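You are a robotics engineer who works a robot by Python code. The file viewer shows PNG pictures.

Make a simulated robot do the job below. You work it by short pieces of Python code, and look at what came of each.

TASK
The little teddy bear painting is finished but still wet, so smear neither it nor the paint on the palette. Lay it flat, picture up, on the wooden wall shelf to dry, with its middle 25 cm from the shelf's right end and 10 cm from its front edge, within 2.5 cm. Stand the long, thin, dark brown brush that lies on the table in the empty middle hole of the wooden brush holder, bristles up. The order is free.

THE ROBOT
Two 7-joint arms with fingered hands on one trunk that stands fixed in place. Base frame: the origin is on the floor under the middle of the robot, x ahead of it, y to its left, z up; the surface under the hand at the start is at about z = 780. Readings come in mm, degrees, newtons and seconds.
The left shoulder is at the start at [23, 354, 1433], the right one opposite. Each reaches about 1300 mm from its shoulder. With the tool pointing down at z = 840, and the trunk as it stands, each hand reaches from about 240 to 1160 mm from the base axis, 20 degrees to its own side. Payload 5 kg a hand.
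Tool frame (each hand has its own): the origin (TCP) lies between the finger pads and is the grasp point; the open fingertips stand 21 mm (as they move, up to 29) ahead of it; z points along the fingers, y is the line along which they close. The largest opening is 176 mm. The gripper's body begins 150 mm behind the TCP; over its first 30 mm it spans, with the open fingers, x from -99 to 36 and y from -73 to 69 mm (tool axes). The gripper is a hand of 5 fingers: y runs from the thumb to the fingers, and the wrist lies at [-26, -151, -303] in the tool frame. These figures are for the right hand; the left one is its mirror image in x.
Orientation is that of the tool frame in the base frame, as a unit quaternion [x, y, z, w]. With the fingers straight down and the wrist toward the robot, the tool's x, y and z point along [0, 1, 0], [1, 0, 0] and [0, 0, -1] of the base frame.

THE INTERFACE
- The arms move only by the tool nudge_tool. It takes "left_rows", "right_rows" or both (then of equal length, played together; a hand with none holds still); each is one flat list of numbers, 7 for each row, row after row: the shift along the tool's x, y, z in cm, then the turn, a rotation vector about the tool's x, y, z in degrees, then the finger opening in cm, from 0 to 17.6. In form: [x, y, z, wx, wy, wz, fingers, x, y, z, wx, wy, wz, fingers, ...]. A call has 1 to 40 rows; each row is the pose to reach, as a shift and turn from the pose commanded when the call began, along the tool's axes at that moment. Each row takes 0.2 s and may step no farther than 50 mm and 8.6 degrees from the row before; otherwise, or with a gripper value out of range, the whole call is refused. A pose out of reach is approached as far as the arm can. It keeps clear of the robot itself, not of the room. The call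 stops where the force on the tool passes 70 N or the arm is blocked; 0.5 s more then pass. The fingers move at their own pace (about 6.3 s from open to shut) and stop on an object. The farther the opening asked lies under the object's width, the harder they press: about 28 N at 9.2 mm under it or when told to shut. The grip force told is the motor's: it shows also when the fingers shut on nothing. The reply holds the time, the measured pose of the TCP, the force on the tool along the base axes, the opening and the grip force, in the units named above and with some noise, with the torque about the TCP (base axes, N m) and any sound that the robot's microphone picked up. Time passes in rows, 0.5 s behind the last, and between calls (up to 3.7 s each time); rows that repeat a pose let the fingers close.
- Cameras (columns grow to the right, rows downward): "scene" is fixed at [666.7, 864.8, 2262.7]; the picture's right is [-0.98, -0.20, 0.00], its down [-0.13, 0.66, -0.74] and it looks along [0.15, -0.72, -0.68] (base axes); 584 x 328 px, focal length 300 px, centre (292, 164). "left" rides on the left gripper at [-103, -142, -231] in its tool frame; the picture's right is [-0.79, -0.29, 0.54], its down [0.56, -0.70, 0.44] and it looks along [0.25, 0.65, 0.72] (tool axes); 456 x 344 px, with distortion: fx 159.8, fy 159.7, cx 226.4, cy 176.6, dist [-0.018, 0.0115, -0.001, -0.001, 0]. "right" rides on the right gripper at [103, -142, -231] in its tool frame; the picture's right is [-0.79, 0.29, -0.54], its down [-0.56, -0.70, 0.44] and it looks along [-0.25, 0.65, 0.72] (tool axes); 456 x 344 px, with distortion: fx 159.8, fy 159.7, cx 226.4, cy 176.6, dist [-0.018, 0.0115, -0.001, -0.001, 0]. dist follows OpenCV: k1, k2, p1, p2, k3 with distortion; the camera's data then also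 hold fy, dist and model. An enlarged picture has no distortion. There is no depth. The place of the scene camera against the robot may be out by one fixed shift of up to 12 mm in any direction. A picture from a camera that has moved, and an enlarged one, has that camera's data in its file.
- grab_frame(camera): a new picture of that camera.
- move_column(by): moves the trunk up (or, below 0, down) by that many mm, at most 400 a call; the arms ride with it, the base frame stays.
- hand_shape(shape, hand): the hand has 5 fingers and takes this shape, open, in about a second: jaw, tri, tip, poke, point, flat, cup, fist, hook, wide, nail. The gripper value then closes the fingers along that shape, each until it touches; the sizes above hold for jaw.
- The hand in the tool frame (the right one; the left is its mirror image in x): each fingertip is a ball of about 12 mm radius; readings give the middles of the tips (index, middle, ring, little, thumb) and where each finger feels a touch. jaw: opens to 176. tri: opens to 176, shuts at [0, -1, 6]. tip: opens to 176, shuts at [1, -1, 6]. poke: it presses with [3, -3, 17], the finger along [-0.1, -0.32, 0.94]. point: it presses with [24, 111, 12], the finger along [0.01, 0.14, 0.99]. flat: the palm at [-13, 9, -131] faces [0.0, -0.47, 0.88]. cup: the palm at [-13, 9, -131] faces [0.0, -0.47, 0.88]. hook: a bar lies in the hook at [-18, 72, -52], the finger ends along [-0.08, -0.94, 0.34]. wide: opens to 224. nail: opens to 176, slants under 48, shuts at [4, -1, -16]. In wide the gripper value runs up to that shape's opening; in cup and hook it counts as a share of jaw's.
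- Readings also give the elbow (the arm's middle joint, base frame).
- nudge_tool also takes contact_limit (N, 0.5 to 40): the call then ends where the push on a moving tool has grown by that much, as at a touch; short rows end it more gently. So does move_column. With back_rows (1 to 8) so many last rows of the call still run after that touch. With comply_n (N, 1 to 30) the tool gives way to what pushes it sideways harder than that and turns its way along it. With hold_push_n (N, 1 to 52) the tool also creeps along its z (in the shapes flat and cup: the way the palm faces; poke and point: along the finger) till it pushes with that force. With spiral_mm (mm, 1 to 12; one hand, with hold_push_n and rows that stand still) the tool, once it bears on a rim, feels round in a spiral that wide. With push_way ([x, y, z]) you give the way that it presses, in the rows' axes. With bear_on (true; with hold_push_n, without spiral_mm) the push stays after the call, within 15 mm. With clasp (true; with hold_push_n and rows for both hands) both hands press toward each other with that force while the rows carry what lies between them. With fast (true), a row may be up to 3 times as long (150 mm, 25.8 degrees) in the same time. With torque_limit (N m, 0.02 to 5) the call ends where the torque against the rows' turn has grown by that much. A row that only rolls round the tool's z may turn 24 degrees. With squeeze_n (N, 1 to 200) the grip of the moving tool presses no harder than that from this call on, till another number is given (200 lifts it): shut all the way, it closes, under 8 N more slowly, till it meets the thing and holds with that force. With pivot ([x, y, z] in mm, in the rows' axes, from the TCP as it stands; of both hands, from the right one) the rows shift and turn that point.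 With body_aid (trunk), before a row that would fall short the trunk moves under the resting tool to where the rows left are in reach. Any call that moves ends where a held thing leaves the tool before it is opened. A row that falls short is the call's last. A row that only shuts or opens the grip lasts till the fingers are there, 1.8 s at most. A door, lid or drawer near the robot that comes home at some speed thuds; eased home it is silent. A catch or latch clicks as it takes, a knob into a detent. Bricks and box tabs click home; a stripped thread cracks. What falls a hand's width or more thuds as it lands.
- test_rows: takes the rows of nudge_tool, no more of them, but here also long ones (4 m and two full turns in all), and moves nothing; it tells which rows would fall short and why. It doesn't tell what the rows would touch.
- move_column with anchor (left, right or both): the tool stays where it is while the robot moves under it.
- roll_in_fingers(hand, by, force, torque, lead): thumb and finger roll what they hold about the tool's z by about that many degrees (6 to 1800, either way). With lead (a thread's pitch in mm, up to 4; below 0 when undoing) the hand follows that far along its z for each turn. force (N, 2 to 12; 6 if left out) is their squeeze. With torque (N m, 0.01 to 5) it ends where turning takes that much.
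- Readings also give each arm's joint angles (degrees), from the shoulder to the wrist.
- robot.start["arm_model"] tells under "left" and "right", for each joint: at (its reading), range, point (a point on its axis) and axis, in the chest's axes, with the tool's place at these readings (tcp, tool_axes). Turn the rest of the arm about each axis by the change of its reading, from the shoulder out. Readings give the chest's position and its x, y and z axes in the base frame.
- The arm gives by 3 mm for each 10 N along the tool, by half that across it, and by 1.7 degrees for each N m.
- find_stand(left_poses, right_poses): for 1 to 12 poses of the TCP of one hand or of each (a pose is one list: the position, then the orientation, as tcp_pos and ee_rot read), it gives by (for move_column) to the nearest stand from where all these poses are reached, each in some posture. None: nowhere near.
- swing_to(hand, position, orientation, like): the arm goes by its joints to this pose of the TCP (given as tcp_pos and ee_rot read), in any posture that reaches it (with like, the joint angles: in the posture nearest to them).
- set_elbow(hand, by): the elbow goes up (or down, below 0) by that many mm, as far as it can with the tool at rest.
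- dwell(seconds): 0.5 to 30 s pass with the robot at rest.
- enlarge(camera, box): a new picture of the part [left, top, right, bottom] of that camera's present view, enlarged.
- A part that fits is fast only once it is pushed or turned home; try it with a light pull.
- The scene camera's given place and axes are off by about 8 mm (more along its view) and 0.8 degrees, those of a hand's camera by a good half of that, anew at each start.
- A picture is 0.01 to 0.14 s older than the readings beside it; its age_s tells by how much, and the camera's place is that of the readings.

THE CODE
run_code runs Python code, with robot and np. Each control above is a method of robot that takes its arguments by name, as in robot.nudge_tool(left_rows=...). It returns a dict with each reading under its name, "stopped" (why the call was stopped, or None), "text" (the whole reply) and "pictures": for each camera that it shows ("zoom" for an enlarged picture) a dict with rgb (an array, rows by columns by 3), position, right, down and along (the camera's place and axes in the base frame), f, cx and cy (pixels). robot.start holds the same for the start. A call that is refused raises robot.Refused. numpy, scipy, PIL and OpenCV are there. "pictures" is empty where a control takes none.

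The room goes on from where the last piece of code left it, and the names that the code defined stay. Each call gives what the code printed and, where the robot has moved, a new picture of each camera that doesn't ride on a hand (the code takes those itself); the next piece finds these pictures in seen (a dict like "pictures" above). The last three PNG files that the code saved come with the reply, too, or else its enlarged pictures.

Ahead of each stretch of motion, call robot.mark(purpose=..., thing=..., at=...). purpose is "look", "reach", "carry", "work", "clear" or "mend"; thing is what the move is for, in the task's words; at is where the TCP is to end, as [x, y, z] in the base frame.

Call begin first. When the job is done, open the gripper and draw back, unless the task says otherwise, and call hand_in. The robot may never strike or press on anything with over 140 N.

Request:
begin()

```text
The code runs in /workdir/runs/start0.
time: 0.0
left_tcp_pos: [753.4, 57.0, 1624.9]
left_ee_rot: [0.706, 0.708, 0.001, -0.001]
left_ft_force: [-0.1, 0.2, 0.1]
left_torque: [0.01, -0.01, 0.0]
left_width: 175.4
left_gripper_force: 0.0
left_shape: jaw
left_fingertips: [[-10.8, 99.9, 6.2], [19.0, 99.8, 6.3], [48.0, 100.8, -0.3], [74.8, 98.2, -31.9], [0.2, -101.2, 4.8]]
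left_joint angles: [110.4, 9.6, -53.0, 77.4, 62.3, -116.9, 55.2]
left_elbow: [483.1, 406.9, 1621.8]
right_tcp_pos: [608.6, -640.5, 1555.3]
right_ee_rot: [0.707, 0.707, -0.002, 0.001]
right_ft_force: [-0.3, -0.5, -0.1]
right_torque: [-0.02, 0.04, 0.04]
right_width: 175.8
right_gripper_force: 0.1
right_shape: jaw
right_fingertips: [[11.9, 99.2, 5.5], [-19.0, 100.0, 7.0], [-47.3, 101.2, -0.2], [-75.2, 98.6, -32.3], [0.0, -101.4, 4.6]]
right_joint angles: [91.8, 66.5, -31.5, 100.3, 79.5, -116.0, 24.0]
right_elbow: [238.3, -803.4, 1470.6]
trunk travel left (down, up): [-591.0, 210.0]
chest position: [22.2, -0.2, 1432.0]
chest axes: [[0.9997, -0.0002, -0.0248], [0.0003, 1.0, 0.0001], [0.0248, -0.0001, 0.9997]]
at 0 s; pictures: scene
```

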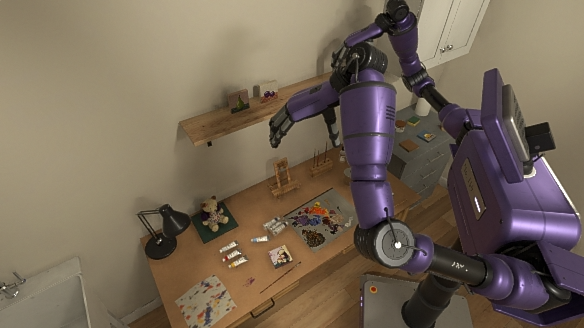

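```python
from PIL import Image
import cv2, json
print(robot.start.keys())
print(robot.start['arm_model'])
def save(p,name,scale=1):
    im=Image.fromarray(np.asarray(p['rgb']).astype(np.uint8))
    if scale!=1: im=im.resize((int(im.width*scale),int(im.height*scale)),Image.LANCZOS)
    im.save(name)
def info(p): return {k:v for k,v in p.items() if k!='rgb'}
L0=robot.grab_frame(camera='left')['pictures']['left']
R0=robot.grab_frame(camera='right')['pictures']['right']
r=robot.enlarge(camera='scene',box=[190,130,380,310])
Z0=r['pictures']['zoom']
print(info(L0),info(R0),info(Z0),Z0['rgb'].shape)
save(L0,'L0.png',2);save(R0,'R0.png',2);save(Z0,'Z0.png')
```

```text
dict_keys(['stopped', 'text', 'time', 'left_tcp_pos', 'left_ee_rot', 'left_ft_force', 'left_torque', 'left_width', 'left_gripper_force', 'left_shape', 'left_fingertips', 'left_joint angles', 'left_elbow', 'right_tcp_pos', 'right_ee_rot', 'right_ft_force', 'right_torque', 'right_width', 'right_gripper_force', 'right_shape', 'right_fingertips', 'right_joint angles', 'right_elbow', 'trunk travel left (down, up)', 'chest position', 'chest axes', 'pictures', 'arm_model'])
{'left': {'at': [110.37, 9.59, -53.04, 77.44, 62.31, -116.92, 55.22], 'range': [[-66.0, 170.0], [-23.0, 147.0], [-147.0, 147.0], [2.0, 144.0], [-164.0, 164.0], [-115.0, 115.0], [-172.0, 172.0]], 'point': [[-0.7, 268.5, 0.2], [-0.7, 354.3, 0.2], [136.9, 379.3, 53.6], [454.8, 408.6, 200.5], [504.5, 312.8, 307.5], [538.7, 83.2, 518.0], [573.5, 83.3, 475.4]], 'axis': [[0.0, -1.0, 0.0001], [-0.3615, 0.0001, 0.9324], [-0.9193, -0.1667, -0.3565], [0.3823, -0.593, -0.7087], [-0.109, 0.7327, -0.6718], [-0.6349, -0.5713, -0.5201], [-0.6327, -0.0019, 0.7744]], 'slides': [False, False, False, False, False, False, False], 'tcp': [701.2, 57.5, 221.5], 'tool_axes':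 [[-0.002, 1.0, 0.0008], [0.9992, 0.002, 0.0393], [0.0393, 0.0009, -0.9992]]}, 'right': {'at': [91.78, 66.5, -31.46, 100.3, 79.49, -115.95, 24.04], 'range': [[-66.0, 170.0], [-23.0, 147.0], [-147.0, 147.0], [2.0, 144.0], [-164.0, 164.0], [-115.0, 115.0], [-172.0, 172.0]], 'point': [[-0.7, -268.2, 0.2], [-0.7, -354.0, 0.2], [58.9, -491.3, 3.0], [214.3, -804.1, 41.5], [284.8, -781.5, 174.2], [397.9, -665.9, 442.6], [432.6, -666.1, 399.9]], 'axis': [[0.0, -1.0, 0.0001], [0.0456, -0.0001, -0.999], [0.3984, -0.917, 0.0183], [-0.8052, -0.3401, 0.4858], [0.361, 0.3688, 0.8565], [0.3158, -0.9126, 0.2599], [0.631, -0.0025, -0.7757]], 'slides': [False, False, False, False, False, False, False], 'tcp': [559.8, -640.6, 145.7], 'tool_axes': [[0.0003, 1.0, -0.003], [0.9993, -0.0002, 0.0371], [0.0371, -0.003, -0.9993]]}}
{'position': array([ 612.9,  -47.4, 1856.3]), 'right': array([-0.2854, -0.7919, -0.5399]), 'down': array([-0.7044,  0.5553, -0.4421]), 'along': array([ 0.6499,  0.2541, -0.7164]), 'f': 159.8, 'cx': 226.4, 'cy': 176.6, 'fy': 159.7, 'dist': array([-0.018 ,  0.0115, -0.001 , -0.001 ,  0.    ]), 'model': 'radial', 'age_s': 0.021} {'position': array([ 465.9, -536.6, 1786.7]), 'right': array([ 0.2889, -0.7896,  0.5414]), 'down': array([-0.7032, -0.5587, -0.4396]), 'along': array([ 0.6496, -0.2538, -0.7167]), 'f': 159.8, 'cx': 226.4, 'cy': 176.6, 'fy': 159.7, 'dist': array([-0.018 ,  0.0115, -0.001 , -0.001 ,  0.    ]), 'model': 'radial', 'age_s': 0.051} {'position': array([ 666.7,  864.8, 2262.7]), 'right': array([-0.9803, -0.1974,  0.    ]), 'down': array([-0.1334,  0.6622, -0.7373]), 'along': array([ 0.1456, -0.7228, -0.6755]), 'f': 546.3, 'cx': 304.8, 'cy': 62.0, 'age_s': 0.084} (328, 584, 3)
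at 0 s; pictures: L0.png, R0.png, Z0.png
```

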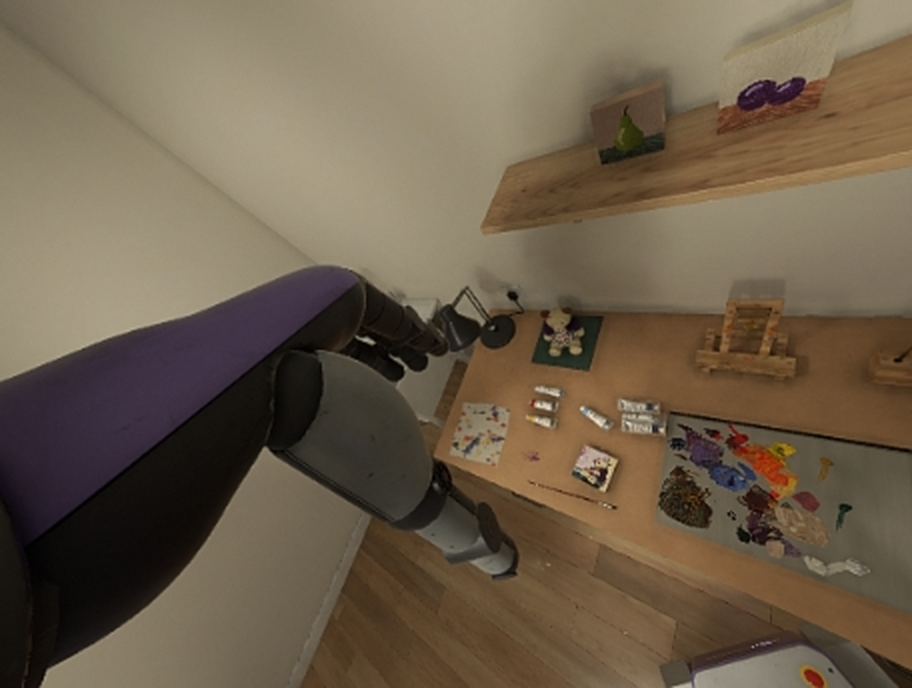

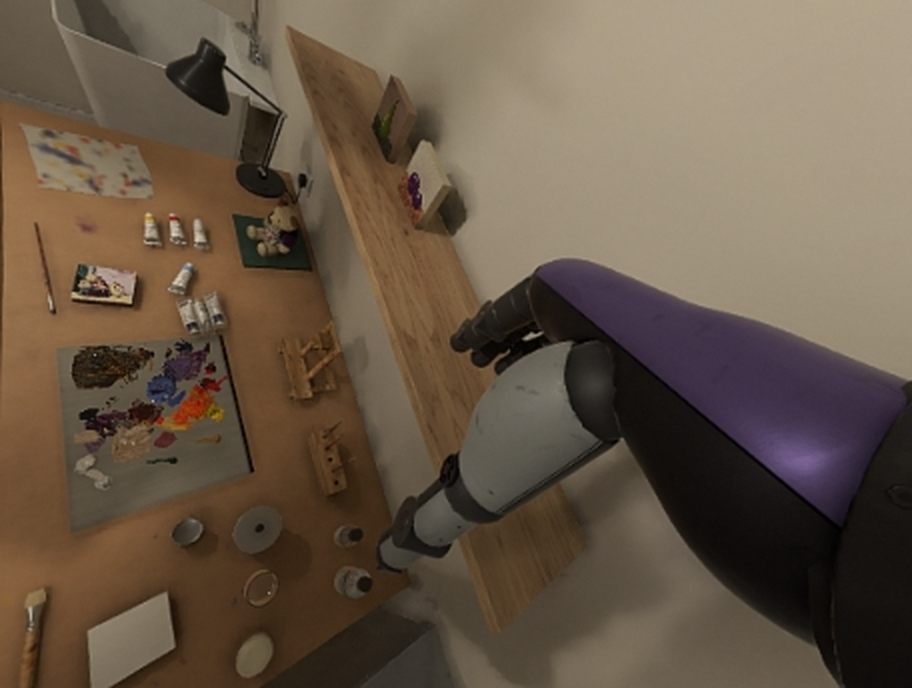

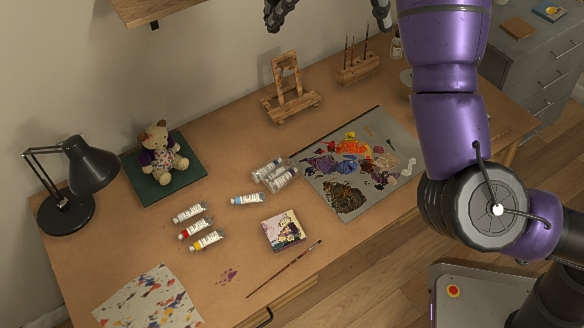

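```python
def zoom(cam,cx,cy,w):
    W,H=(584,328) if cam=='scene' else (456,344)
    h=w*H/W
    r=robot.enlarge(camera=cam,box=[int(round(cx-w/2)),int(round(cy-h/2)),int(round(cx+w/2)),int(round(cy+h/2))])
    return r['pictures']['zoom']
Sp=zoom('scene',281,266,110)
Lp=zoom('left',291,238,70)
Rp=zoom('right',42,136,70)
for n,p in [('Sp',Sp),('Lp',Lp),('Rp',Rp)]:
    print(info(p),p['rgb'].shape); save(p,n+'.png',2)
```

```text
{'position': array([ 666.7,  864.8, 2262.7]), 'right': array([-0.9803, -0.1974,  0.    ]), 'down': array([-0.1334,  0.6622, -0.7373]), 'along': array([ 0.1456, -0.7228, -0.6755]), 'f': 1585.9, 'cx': 350.2, 'cy': -375.6, 'age_s': 0.084} (328, 584, 3)
{'position': array([ 612.9,  -47.4, 1856.3]), 'right': array([-0.2854, -0.7919, -0.5399]), 'down': array([-0.7044,  0.5553, -0.4421]), 'along': array([ 0.6499,  0.2541, -0.7164]), 'f': 1026.7, 'cx': -190.9, 'cy': -225.0, 'age_s': 0.021} (347, 456, 3)
{'position': array([ 465.9, -536.6, 1786.7]), 'right': array([ 0.2889, -0.7896,  0.5414]), 'down': array([-0.7032, -0.5587, -0.4396]), 'along': array([ 0.6496, -0.2538, -0.7167]), 'f': 1055.5, 'cx': 1439.8, 'cy': 440.5, 'age_s': 0.051} (347, 456, 3)
at 0 s; pictures: Sp.png, Lp.png, Rp.png
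```

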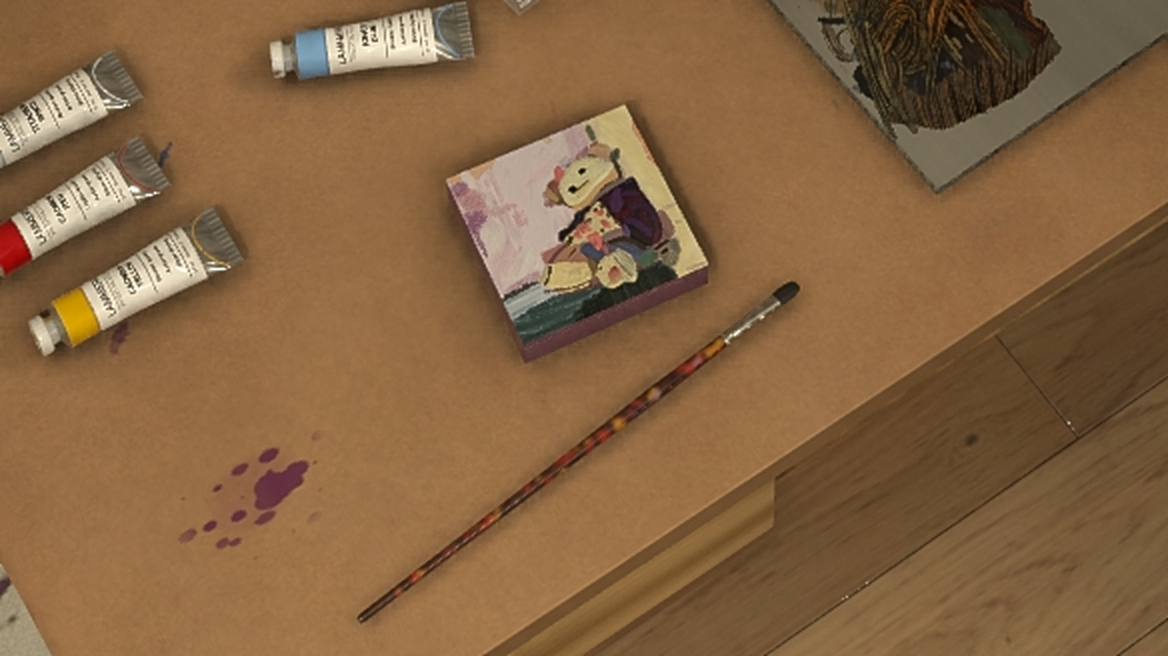

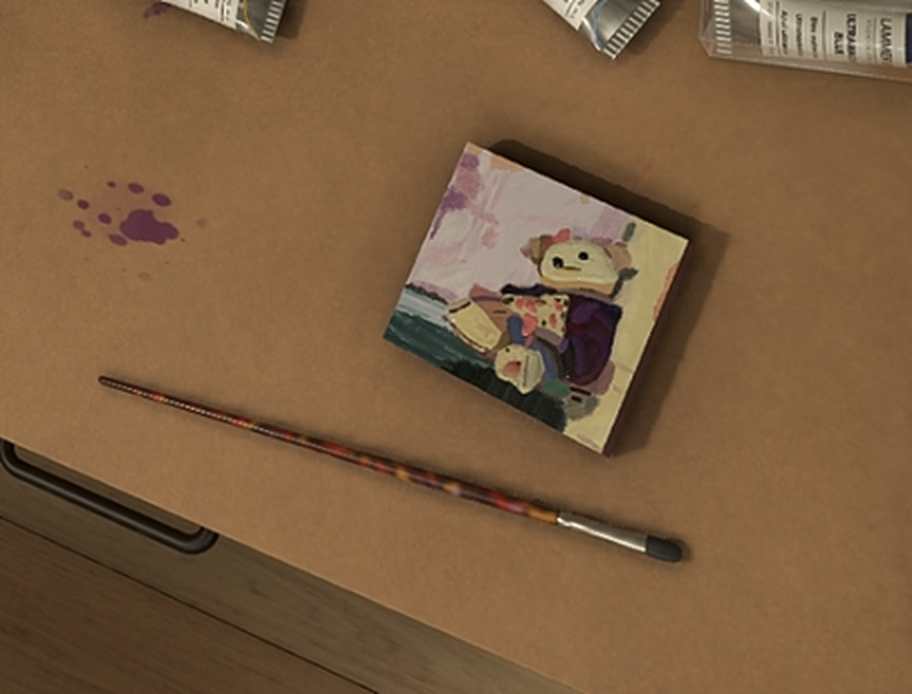

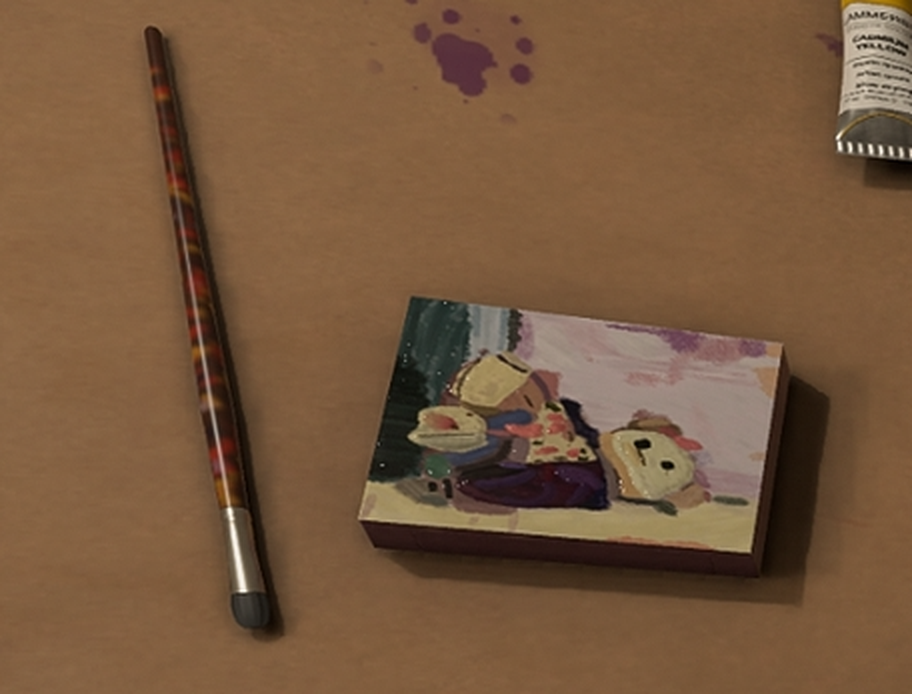

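```python
np.set_printoptions(precision=1,suppress=True)
def ray(p,u,v,s=2):
    # pixel in an image upscaled by s
    u=(u+0.5)/s-0.5; v=(v+0.5)/s-0.5
    if 'dist' in p:
        K=np.array([[p['f'],0,p['cx']],[0,p['fy'],p['cy']],[0,0,1]])
        x,y=cv2.undistortPoints(np.array([[[u,v]]],float),K,np.array(p['dist'],float))[0,0]
    else:
        x=(u-p['cx'])/p['f']; y=(v-p['cy'])/p['f']
    d=x*np.array(p['right'])+y*np.array(p['down'])+np.array(p['along'])
    return np.array(p['position'],float),d/np.linalg.norm(d)
def tri(rays):
    A=np.zeros((3,3));b=np.zeros(3)
    for o,d in rays:
        M=np.eye(3)-np.outer(d,d);A+=M;b+=M@o
    X=np.linalg.solve(A,b)
    return X,np.array([np.linalg.norm((np.eye(3)-np.outer(d,d))@(X-o)) for o,d in rays])
def onz(r,z):
    o,d=r; return o+d*(z-o[2])/d[2]
def proj(p,X,s=2):
    d=np.array(X,float)-p['position']
    c=np.array([d@p['right'],d@p['down'],d@p['along']])
    if 'dist' in p:
        K=np.array([[p['f'],0,p['cx']],[0,p['fy'],p['cy']],[0,0,1]])
        u,v=cv2.projectPoints(c[None],np.zeros(3),np.zeros(3),K,np.array(p['dist'],float))[0][0,0]
    else:
        u=c[0]/c[2]*p['f']+p['cx'];v=c[1]/c[2]*p['f']+p['cy']
    return np.array([(u+.5)*s-.5,(v+.5)*s-.5])
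obs={
'pTL':[(Sp,446,181),(Lp,467,142),(Rp,782,343)],
'pTR':[(Sp,626,104),(Lp,688,240),(Rp,751,553)],
'pBR':[(Sp,708,264),(Lp,604,454),(Rp,359,519)],
'pBL':[(Sp,522,344),(Lp,383,337),(Rp,412,296)],
'bEnd':[(Sp,359,620),(Lp,99,380),(Rp,151,27)],
'bFer':[(Sp,724,341),(Lp,558,517),(Rp,234,510)],
'bTip':[(Sp,798,285),(Lp,683,554),(Rp,253,628)],
'spot':[(Sp,269,455),(Lp,162,200),(Rp,521,74)],
}
for k,o in obs.items():
    rs=[ray(*a) for a in o]
    print(k,*tri(rs),'LR',*tri(rs[1:]),[onz(r,780)[:2] for r in rs])
Sh=zoom('scene',321,160,100)
Lh=zoom('left',432,178,48)
Rh=zoom('right',166,228,60)
for n,p in [('Sh',Sh),('Lh',Lh),('Rh',Rh)]:
    save(p,n+'.png',2)
```

```text
pTL [944.9  38.  809.7] [23.4  8.7 14.8] LR [932.5  38.8 809.7] [3.2 3.2] [array([974.5,  13.1]), array([944.9,  40.3]), array([943.3,  56.8])]
pTR [863.4 -23.2 811.5] [24.   9.1 14.9] LR [852.5 -20.7 807. ] [2.9 2.9] [array([891.9, -50.6]), array([861.5, -20.9]), array([860.1,  -6. ])]
pBR [803.2  57.2 812.1] [24.   9.1 14.9] LR [792.   59.5 807.9] [2.9 2.9] [array([830.6,  32.8]), array([799.7,  61.6]), array([798.4,  77.2])]
pBL [884.8 117.7 811.3] [23.7  8.3 15.4] LR [873.3 119.4 808.8] [3.6 3.6] [array([913.6,  94.5]), array([884.2, 123. ]), array([881.5, 139.3])]
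bEnd [930.5 257.6 795.4] [22.   7.1 15. ] LR [919.3 258.4 794.4] [4.1 4.1] [array([955.5, 245.3]), array([927.6, 261.6]), array([921.6, 270.6])]
bFer [790.   89.1 798.6] [22.9  7.7 15.2] LR [780.2  92.9 790.9] [3.6 3.6] [array([814.4,  72.9]), array([785.4,  93.4]), array([780. , 100.6])]
bTip [758.6  51.4 798.2] [23.6  8.1 15.5] LR [748.   54.6 791.8] [3.6 3.6] [array([783.3,  35.3]), array([752.9,  54.7]), array([747.7,  62.4])]
spot [995.4 188.2 792.3] [22.4  7.6 15.1] LR [982.6 187.7 794.2] [4. 4.] [array([1021. ,  175.7]), array([991.7, 189.8]), array([985.8, 198.5])]
at 0 s; pictures: Sh.png, Lh.png, Rh.png
```

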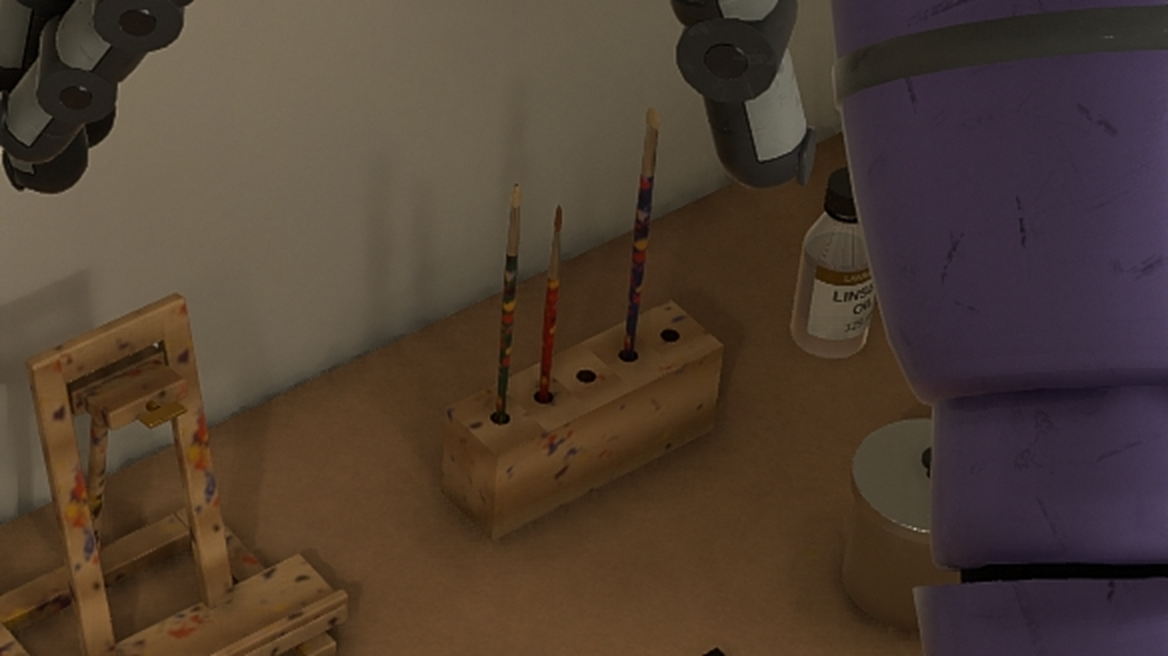

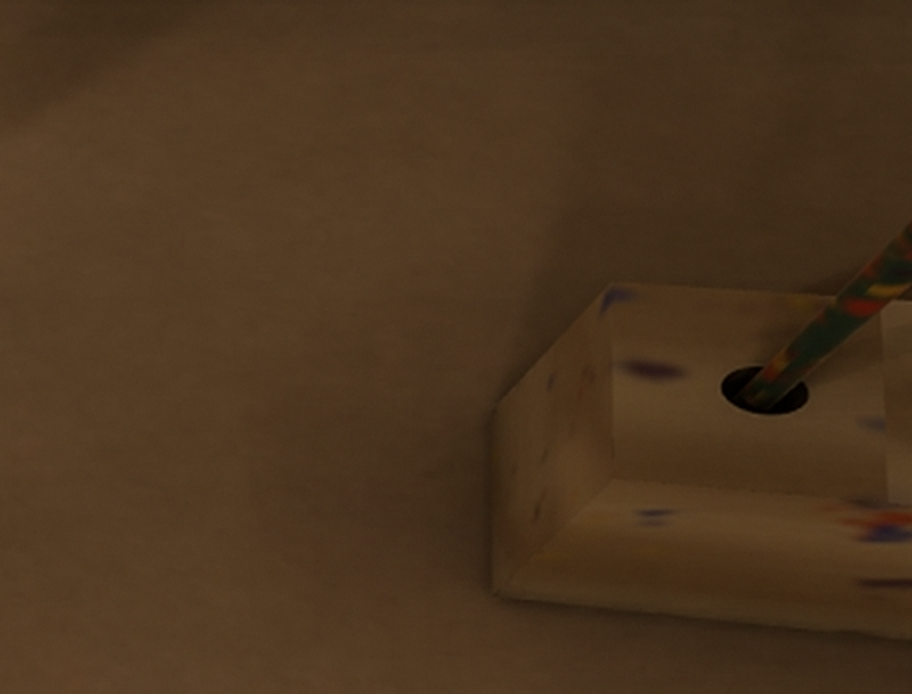

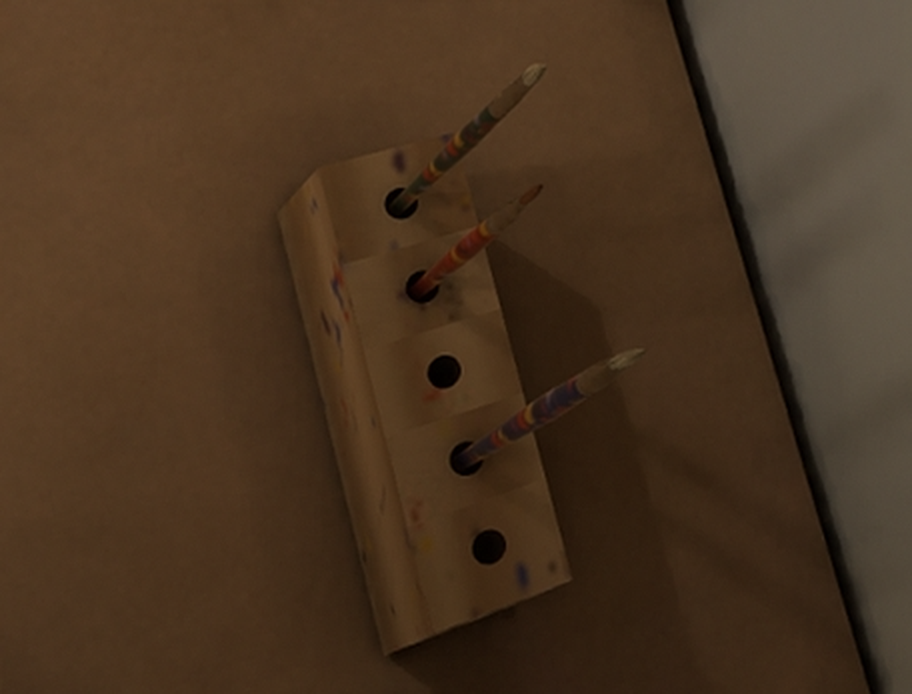

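```python
Rs1=zoom('right',262,285,90)
Rs2=zoom('right',180,55,130)
Ls1=zoom('left',290,85,130)
Ss1=zoom('scene',230,115,130)
for n,p in [('Rs1',Rs1),('Rs2',Rs2),('Ls1',Ls1)]:
    save(p,n+'.png',2)
```

```text
at 0 s; pictures: Rs1.png, Rs2.png, Ls1.png
```

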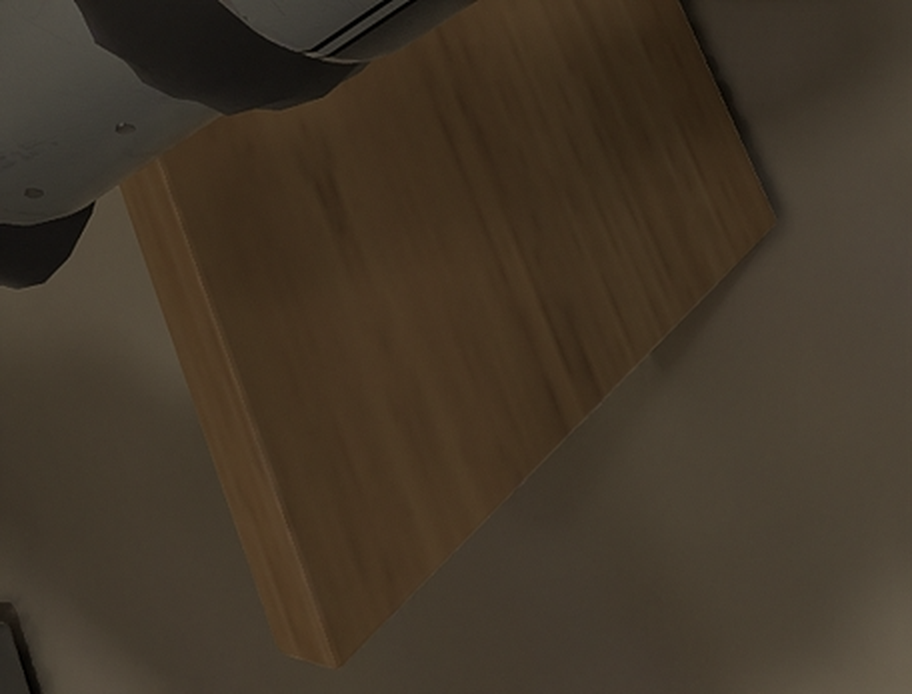

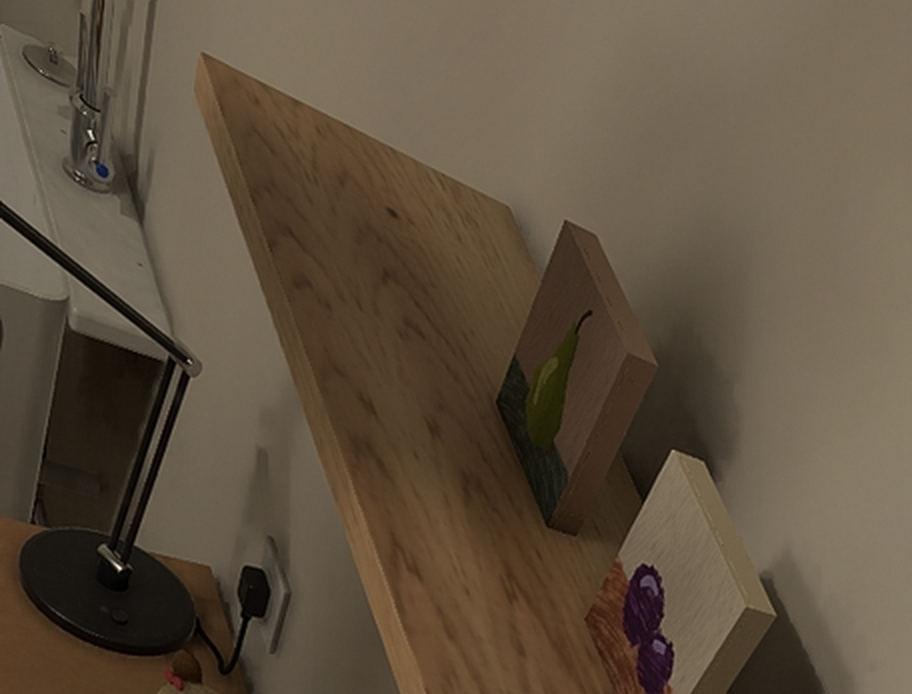

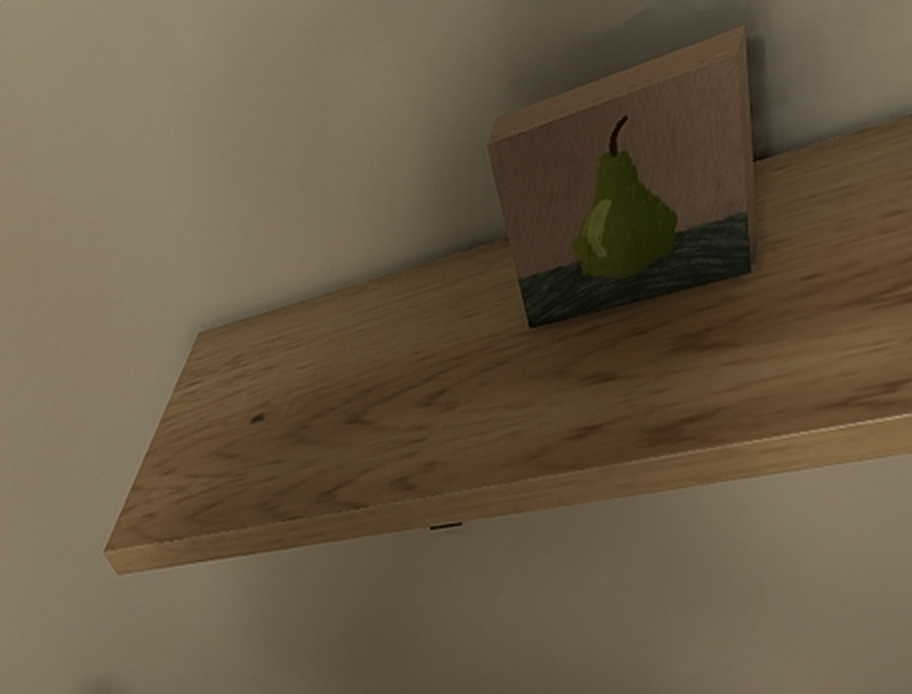

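```python
save(Ss1,'Ss1.png',2)
Ss2=zoom('scene',340,90,200);save(Ss2,'Ss2.png',2)
Rt=zoom('right',115,250,230);save(Rt,'Rt.png',2)
```

```text
at 0 s; pictures: Ss1.png, Ss2.png, Rt.png
```

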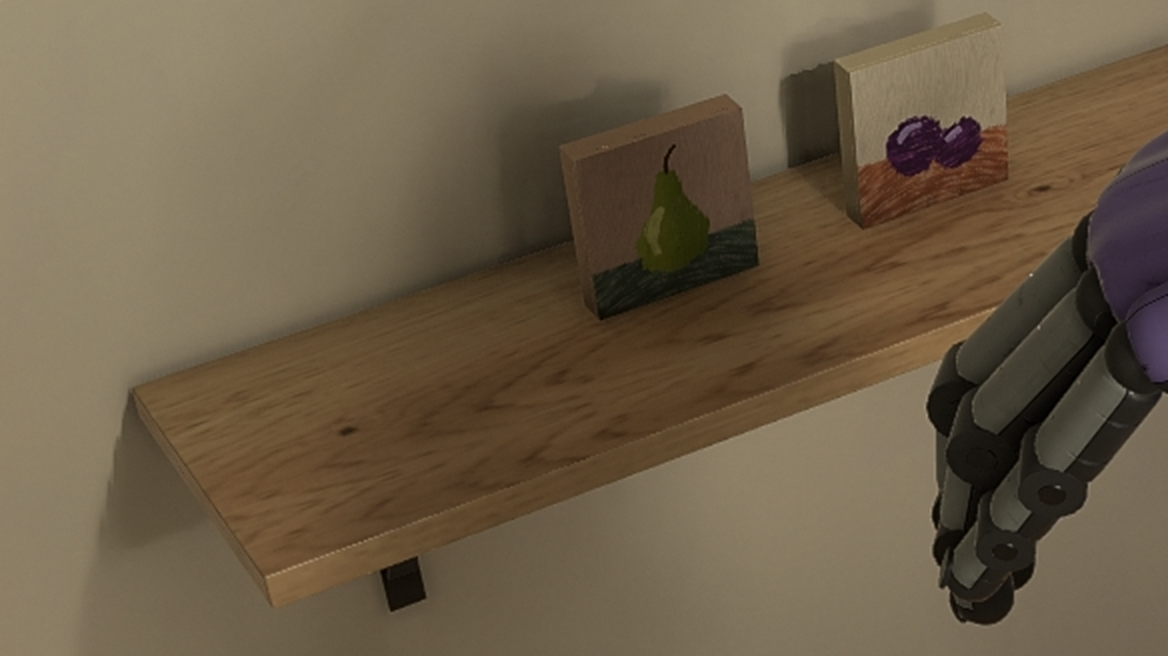

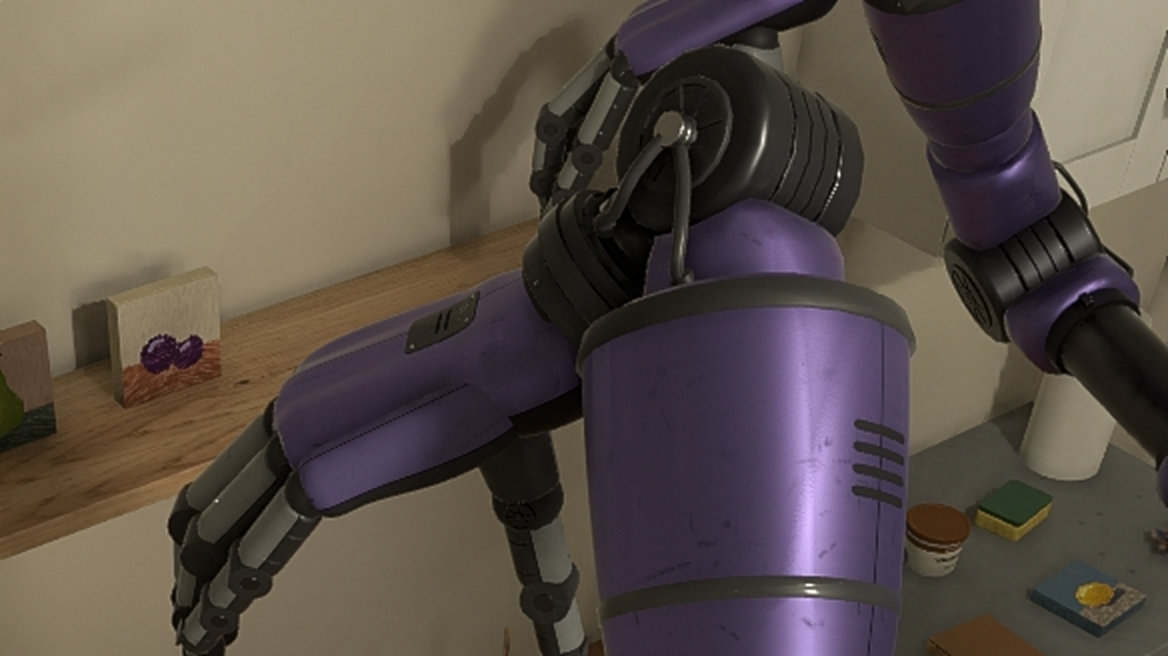

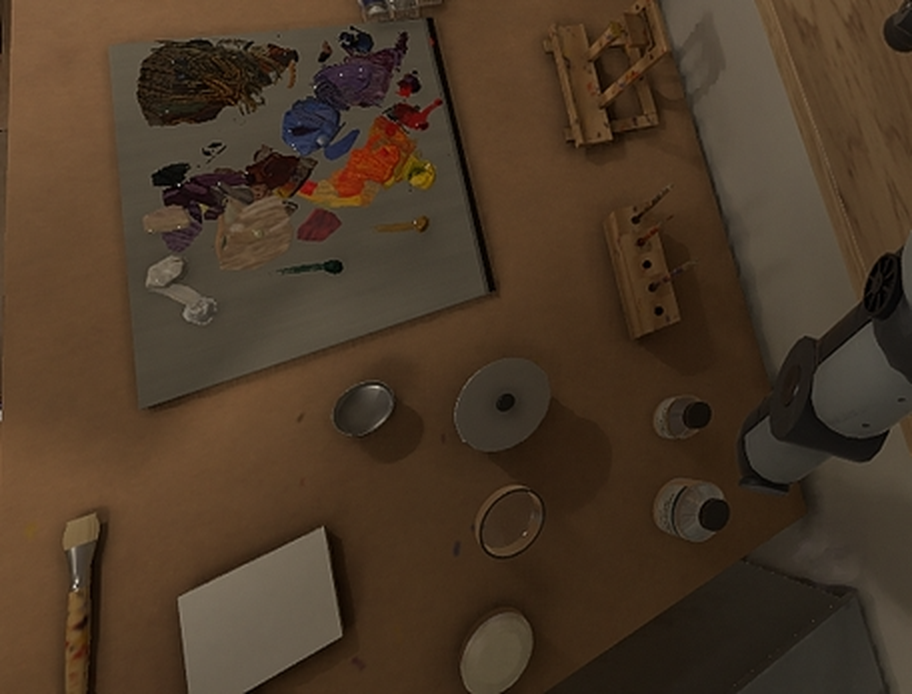

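```python
from scipy.optimize import least_squares
from scipy.spatial.transform import Rotation as Rot
for p in [Z0,Sp,Sh,Ss1,Ss2]: p['cam']='scene'
for p in [L0,Lp,Lh,Ls1]: p['cam']='left'
for p in [R0,Rp,Rh,Rs1,Rs2,Rt]: p['cam']='right'
_zoom=zoom
def zoom(cam,cx,cy,w):
    p=_zoom(cam,cx,cy,w);p['cam']=cam;return p
def grab(cam):
    p=robot.grab_frame(camera=cam)['pictures'][cam];p['cam']=cam;return p
obs.update({
'shFL':[(Ss1,265,577),(Ls1,105,551),(Rs2,203,52)],
'shBL':[(Ss1,134,389),(Ls1,198,333),(Rs2,510,207)],
'shKnot':[(Ss1,348,431),(Ls1,257,418),(Rs2,392,213)],
'pearBL':[(Ss1,600,319),(Ls1,530,327),(Rs2,497,402)],
'pearBR':[(Ss1,759,265),(Ls1,750,272),(Rs2,549,528)],
'pearStem':[(Ss1,674,146),(Ls1,626,117),(Rs2,591,312)],
'h1':[(Sh,500,418),(Lh,765,390),(Rh,401,203)],
'h2':[(Sh,543.5,397.5),(Rh,422,287)],
'h3':[(Sh,586,376),(Rh,444,371.5)],
'h4':[(Sh,628,355.5),(Rh,466,459)],
'h5':[(Sh,669.5,335.5),(Rh,488.5,546.5)],
'hFL':[(Sh,496,456),(Lh,613,478),(Rh,320,168)],
'hBL':[(Sh,446,408),(Lh,611,283),(Rh,452,133)],
'hFLb':[(Sh,494,540),(Lh,494,595),(Rh,278,216)],
'hBR':[(Sh,671,301),(Rh,571,579)],
't1':[(Sh,516,184),(Rh,544,65)],
't2':[(Sh,559,205),(Rh,543,185)],
't4':[(Sh,653,108),(Rh,645,351)],
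'palFL':[(Sp,936,191),(Rt,109,46)],
})
def corr(p,x):
    # corrected copy of picture, x = 6 params (pos mm, rot deg in the camera's axes)
    A=np.array([p['right'],p['down'],p['along']],float).T
    U,_,Vt=np.linalg.svd(A);A=U@Vt
    A2=A@Rot.from_rotvec(np.radians(x[3:])).as_matrix()
    q=dict(p);q['position']=np.array(p['position'])+A@x[:3];q['right'],q['down'],q['along']=A2.T
    return q
cams=['scene','left','right']
groups={'table':['spot','hFLb'],'ptop':['pTL','pTR','pBR','pBL'],'shelf':['shFL','shBL','shKnot','pearBL','pearBR'],'htop':['h1','h2','h3','h4','h5','hFL','hBL','hBR']}
def BA(obs,groups,ztab=(780,3),verbose=True,extra=None):
    names=list(obs)
    X0=np.array([tri([ray(*a) for a in obs[k]])[0] for k in names])
    def res(v):
        C={c:v[6*i:6*i+6] for i,c in enumerate(cams)}
        X=dict(zip(names,v[18:].reshape(-1,3)))
        out=[]
        cache={}
        for k in names:
            for a in obs[k]:
                p=a[0]
                if id(p) not in cache: cache[id(p)]=corr(p,C[p['cam']])
                q=cache[id(p)]
                dist=np.linalg.norm(X[k]-q['position'])
                sig=np.hypot(1.2,0.3/dist*p['f']*2)
                out+=list((proj(q,X[k])-a[1:3])/sig)
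        out+=list(C['scene']/[8,8,10,.5,.5,.5])+list(C['left']/[3,3,4,.3,.3,.3])+list(C['right']/[3,3,4,.3,.3,.3])
        for g,ks in groups.items():
            z=np.array([X[k][2] for k in ks]);out+=list((z-z.mean())/0.4)
            if g=='table': out.append((z.mean()-ztab[0])/ztab[1])
        if extra: out+=list(extra(X,C))
        return np.array(out)
    s=least_squares(res,np.r_[np.zeros(18),X0.ravel()],x_scale='jac')
    C={c:s.x[6*i:6*i+6] for i,c in enumerate(cams)}
    X=dict(zip(names,s.x[18:].reshape(-1,3)))
    sd=np.sqrt(np.diag(np.linalg.inv(s.jac.T@s.jac)))
    if verbose:
        print('cost',s.cost,len(s.fun))
        for c in cams: print(c,np.round(C[c],2).tolist())
        for i,k in enumerate(names):
            print(k,X[k],'sd',sd[18+3*i:21+3*i],[np.round(proj(corr(a[0],C[a[0]['cam']]),X[k])-a[1:3],1).tolist() for a in obs[k]])
    return C,X
C,X=BA(obs,groups)
```

```text
cost 21.722208540249675 182
scene [13.46, -2.34, -5.06, -0.63, 0.59, 0.33]
left [-0.51, -0.07, 1.5, -0.07, 0.05, -0.28]
right [0.45, -0.52, 1.76, -0.24, 0.35, 0.14]
pTL [939.6  37.1 798.2] sd [3.8 3.1 2.8] [[-0.3, -0.6], [-0.1, 0.1], [-0.2, 0.0]]
pTR [857.8 -23.7 798.3] sd [3.6 2.9 2.8] [[-1.0, 0.5], [1.0, 0.1], [-0.2, -0.1]]
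pBR [797.5  57.6 798.3] sd [3.6 3.  2.8] [[1.1, -0.4], [-1.4, -1.2], [-0.3, 0.9]]
pBL [879.7 118.  798.3] sd [3.8 3.1 2.8] [[1.4, 0.8], [-0.3, -0.3], [0.5, -0.3]]
bEnd [926.7 258.6 782.1] sd [4.  3.3 2.9] [[0.1, -0.0], [-0.2, -0.9], [-0.4, 0.4]]
bFer [784.6  90.1 783.8] sd [3.7 3.  2.9] [[-1.6, 0.1], [1.3, 0.7], [-0.2, -0.4]]
bTip [752.5  52.4 783.4] sd [3.6 2.9 2.9] [[-0.1, -0.5], [-0.6, 1.5], [0.7, -0.2]]
spot [991.3 188.1 780. ] sd [4.  3.3 2.8] [[0.2, 0.2], [-0.5, -0.1], [0.1, 0.4]]
shFL [1268.   -68.1 1429.1] sd [3.5 3.2 2.4] [[0.4, -0.9], [-1.1, -0.4], [-0.3, -0.0]]
shBL [1406.2 -206.3 1429.2] sd [3.9 3.4 2.4] [[-0.5, -1.7], [0.2, 0.2], [-1.2, 0.1]]
shKnot [1275.8 -189.7 1429.5] sd [3.5 3.1 2.4] [[-0.1, 0.7], [0.4, 0.7], [0.7, 0.0]]
pearBL [1179.3 -315.7 1429.6] sd [3.3 2.9 2.4] [[-0.4, 1.2], [0.4, 0.3], [0.4, 0.4]]
pearBR [1108.1 -387.1 1429.2] sd [3.2 2.8 2.4] [[-0.5, 0.6], [0.8, -0.3], [-0.1, -0.8]]
pearStem [1137.4 -355.9 1521.3] sd [3.2 2.9 2.4] [[0.7, 0.1], [-0.3, 0.6], [1.1, -0.3]]
h1 [ 778.  -616.9  849.4] sd [3.6 3.1 2.8] [[0.4, -0.2], [-0.5, 0.1], [0.4, 1.0]]
h2 [ 755.3 -639.2  849.3] sd [3.6 3.1 2.8] [[0.1, -0.2], [-0.1, -0.1]]
h3 [ 732.9 -661.9  849.3] sd [3.6 3.1 2.8] [[0.0, 0.3], [0.1, 0.0]]
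h4 [ 710.1 -684.6  849.3] sd [3.6 3.1 2.8] [[0.5, 0.2], [0.2, -0.3]]
h5 [ 687.6 -707.   849.3] sd [3.6 3.2 2.8] [[0.3, 0.1], [0.1, -0.1]]
hFL [ 775.4 -584.5  849.2] sd [3.6 3.  2.8] [[1.3, 0.7], [0.1, -1.1], [-0.8, -0.4]]
hBL [ 810.2 -619.3  849.4] sd [3.6 3.1 2.8] [[0.4, -0.1], [-0.3, 0.3], [0.7, 0.3]]
hFLb [ 774.8 -584.5  779.9] sd [3.7 3.2 2.8] [[-1.8, 0.4], [0.9, 0.0], [-0.8, -0.9]]
hBR [ 690.3 -739.1  849.2] sd [3.7 3.2 2.9] [[-0.3, -1.0], [-0.5, 0.1]]
t1 [ 778.3 -616.9 1027.4] sd [3.4 2.9 2.6] [[0.6, 0.4], [0.4, -0.4]]
t2 [ 755.7 -639.7  997.1] sd [3.4 3.  2.7] [[0.1, 0.0], [0.0, -0.0]]
t4 [ 711.8 -687.  1036.6] sd [3.4 3.  2.7] [[-1.3, -0.8], [-0.7, 0.7]]
palFL [690.4 -12.9 783.7] sd [3.6 2.9 3.1] [[0.4, 0.1], [0.4, -0.5]]
at 0 s; pictures: none, as the robot has not moved
```

```python
def cc(p): return corr(p,C[p['cam']])
zs=1429.3
FR=onz(ray(cc(Rs1),338,668),zs);BR=onz(ray(cc(Rs1),777,220),zs)
Fm=onz(ray(cc(Rs1),158,160),zs);Bm=onz(ray(cc(Rs1),679,1),zs)
print(FR,BR,Fm,Bm)
u=FR-X['shFL'];print(np.linalg.norm(u));u[2]=0;u/=np.linalg.norm(u);n=np.array([-u[1],u[0],0]);print(np.round(u,4).tolist(),np.round(n,4).tolist())
def un(P): return np.array([P@u,P@n,P[2]])
for k,P in [('FR',FR),('BR',BR),('Fm',Fm),('Bm',Bm)]+list(X.items()): print(k,un(P))
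goal=FR-250*u+100*n;print('goal',goal,un(goal))
def ortho(p,z,ur,nr,res=1.5):
    q=cc(p)
    us=np.arange(ur[0],ur[1],res);ns=np.arange(nr[1],nr[0],-res)
    UU,NN=np.meshgrid(us,ns)
    P=UU[...,None]*u+NN[...,None]*n+np.array([0,0,z])
    d=P-q['position'];c=np.stack([d@q['right'],d@q['down'],d@q['along']],-1)
    x=c[...,0]/c[...,2];y=c[...,1]/c[...,2]
    if 'dist' in q:
        k1,k2,p1,p2,k3=q['dist'];r2=x*x+y*y
        x,y=x*(1+k1*r2+k2*r2*r2)+2*p1*x*y+p2*(r2+2*x*x),y*(1+k1*r2+k2*r2*r2)+p1*(r2+2*y*y)+2*p2*x*y
    return cv2.remap(np.asarray(q['rgb']).astype(np.uint8),(x*q['f']+q['cx']).astype(np.float32),(y*q['f']+q['cy']).astype(np.float32),cv2.INTER_CUBIC)
Image.fromarray(ortho(R0,780,(-1150,550),(300,1200))).save('o1.png')
```

```text
[ 490.6 -842.  1429.3] [ 630.1 -981.6 1429.3] [ 565.2 -766.9 1429.3] [ 675.2 -936.6 1429.3]
1096.9412410889813
[-0.7087, -0.7055, 0.0] [0.7055, -0.7087, 0.0]
FR [ 246.3  942.9 1429.3]
BR [ 246.  1140.2 1429.3]
Fm [ 140.5  942.3 1429.3]
Bm [ 182.3 1140.1 1429.3]
pTL [-692.1  636.6  798.2]
pTR [-591.2  622.   798.3]
pBR [-605.9  521.8  798.3]
pBL [-706.7  537.   798.3]
bEnd [-839.2  470.5  782.1]
bFer [-619.6  489.7  783.8]
bTip [-570.3  493.8  783.4]
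spot [-835.3  566.   780. ]
shFL [-850.6  942.9 1429.1]
shBL [-851.1 1138.3 1429.2]
shKnot [-770.3 1034.5 1429.5]
pearBL [-613.1 1055.7 1429.6]
pearBR [-512.2 1056.1 1429.2]
pearStem [-555.  1054.7 1521.3]
h1 [-116.1  986.1  849.4]
h2 [-84.3 985.9 849.3]
h3 [-52.4 986.1 849.3]
h4 [-20.3 986.1 849.3]
h5 [ 11.4 986.2 849.3]
hFL [-137.1  961.3  849.2]
hBL [-137.3 1010.5  849.4]
hFLb [-136.7  960.9  779.9]
hBR [  32.2 1010.8  849.2]
t1 [-116.4  986.3 1027.4]
t2 [-84.2 986.6 997.1]
t4 [ -19.8  989.1 1036.6]
palFL [-480.2  496.2  783.7]
goal [ 738.4 -736.5 1429.3] [  -3.7 1042.9 1429.3]
at 0 s; pictures: o1.png
```

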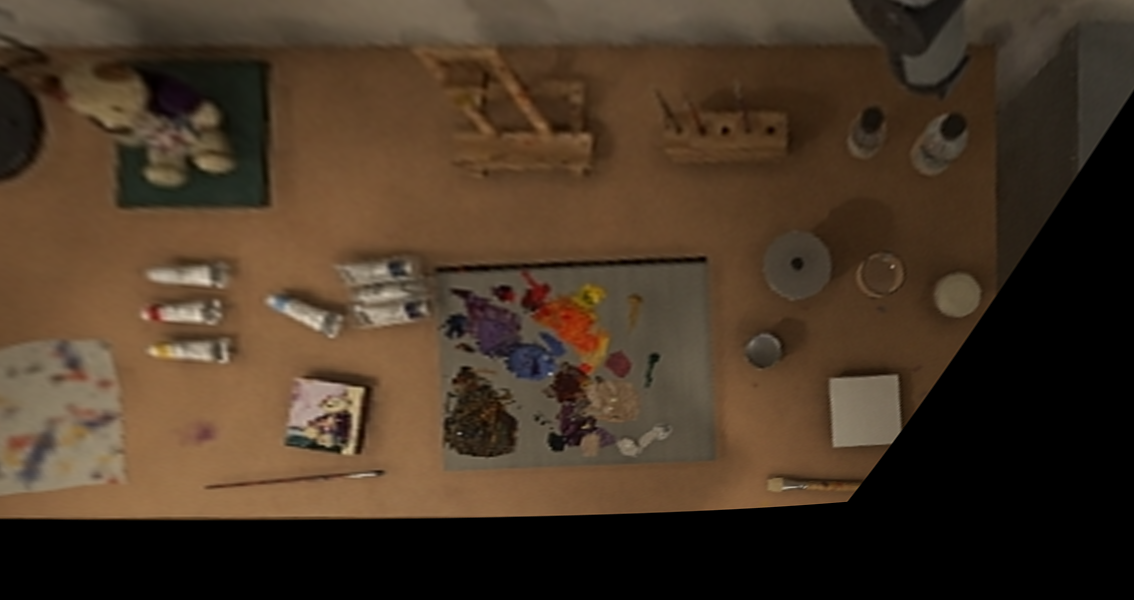

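```python
def Rdown(h,lean=0,pitch=0):
    h=np.radians(h);y=np.array([np.cos(h),np.sin(h),0]);z=np.array([0,0,-1.]);x=np.cross(y,z)
    return Rot.from_matrix(np.array([x,y,z]).T)*Rot.from_rotvec(np.radians([pitch,lean,0]))
def Rside(h,xup=-1):
    h=np.radians(h);z=np.array([np.cos(h),np.sin(h),0]);x=np.array([0,0,1.*xup]);y=np.cross(z,x)
    return Rot.from_matrix(np.array([x,y,z]).T)
def pose(P,R): return [float(a) for a in P]+[float(a) for a in R.as_quat()]
pc=np.mean([X[k] for k in groups['ptop']],0);print(pc)
hole=X['h3']
tests={'pickB':pose([868,47,808],Rdown(36.6)),'shelfB':pose([730,-728,1460],Rdown(45)),'shelfBup':pose([730,-728,1520],Rdown(45)),'shelfBfront':pose([620,-620,1520],Rdown(45)),
'pickA':pose([868,47,808],Rdown(-53.4)),'shelfA':pose([738,-736,1460],Rdown(-45)),
'brushNat':pose([795,103,785],Rdown(-40)),'brushRev':pose([795,103,785],Rdown(140)),
'insDown45':pose([733,-662,1030],Rside(-45)),'insDown65':pose([733,-662,1030],Rside(-65)),'insUp45':pose([733,-662,1030],Rside(-45,1))}
for k,p in tests.items():
    try: print(k,robot.find_stand(right_poses=[p])['text'])
    except Exception as e: print(k,'ERR',e)
AM=robot.start['arm_model']['right']
st=robot.start
def FK(q,chp=None,cha=None):
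    chp=np.array(st['chest position']) if chp is None else chp
    cha=np.array(st['chest axes']).T if cha is None else cha
    R=np.eye(3);t=np.zeros(3);pts=[]
    for i in range(7):
        p=np.array(AM['point'][i]);a=np.array(AM['axis'][i]);a=a/np.linalg.norm(a)
        pts.append(chp+cha@(R@p+t))
        Ri=Rot.from_rotvec(a*np.radians(q[i]-AM['at'][i])).as_matrix()
        t=R@(p-Ri@p)+t;R=R@Ri
    return chp+cha@(R@np.array(AM['tcp'])+t),cha@R@np.array(AM['tool_axes']).T,np.array(pts)
print(FK(st['right_joint angles']))
```

```text
[868.7  47.3 798.3]
pickB by: -300.0
shelfB by: 200.0
shelfBup by: 200.0
shelfBfront by: 0.0
pickA by: -300.0
shelfA by: 0.0
brushNat by: -300.0
brushRev by: None
insDown45 by: 0.0
insDown65 by: 0.0
insUp45 by: 0.0
(array([ 585. , -641. , 1563.5]), array([[ 0.,  1.,  0.],
       [ 1.,  0., -0.],
       [-0.,  0., -1.]]), array([[  21.4, -268.4, 1432.2],
       [  21.4, -354.2, 1432.2],
       [  81. , -491.5, 1433.5],
       [ 237.2, -804.3, 1468.2],
       [ 311. , -781.7, 1599. ],
       [ 430.9, -666.1, 1864.5],
       [ 464.5, -666.3, 1820.9]]))
at 0 s; pictures: scene
```

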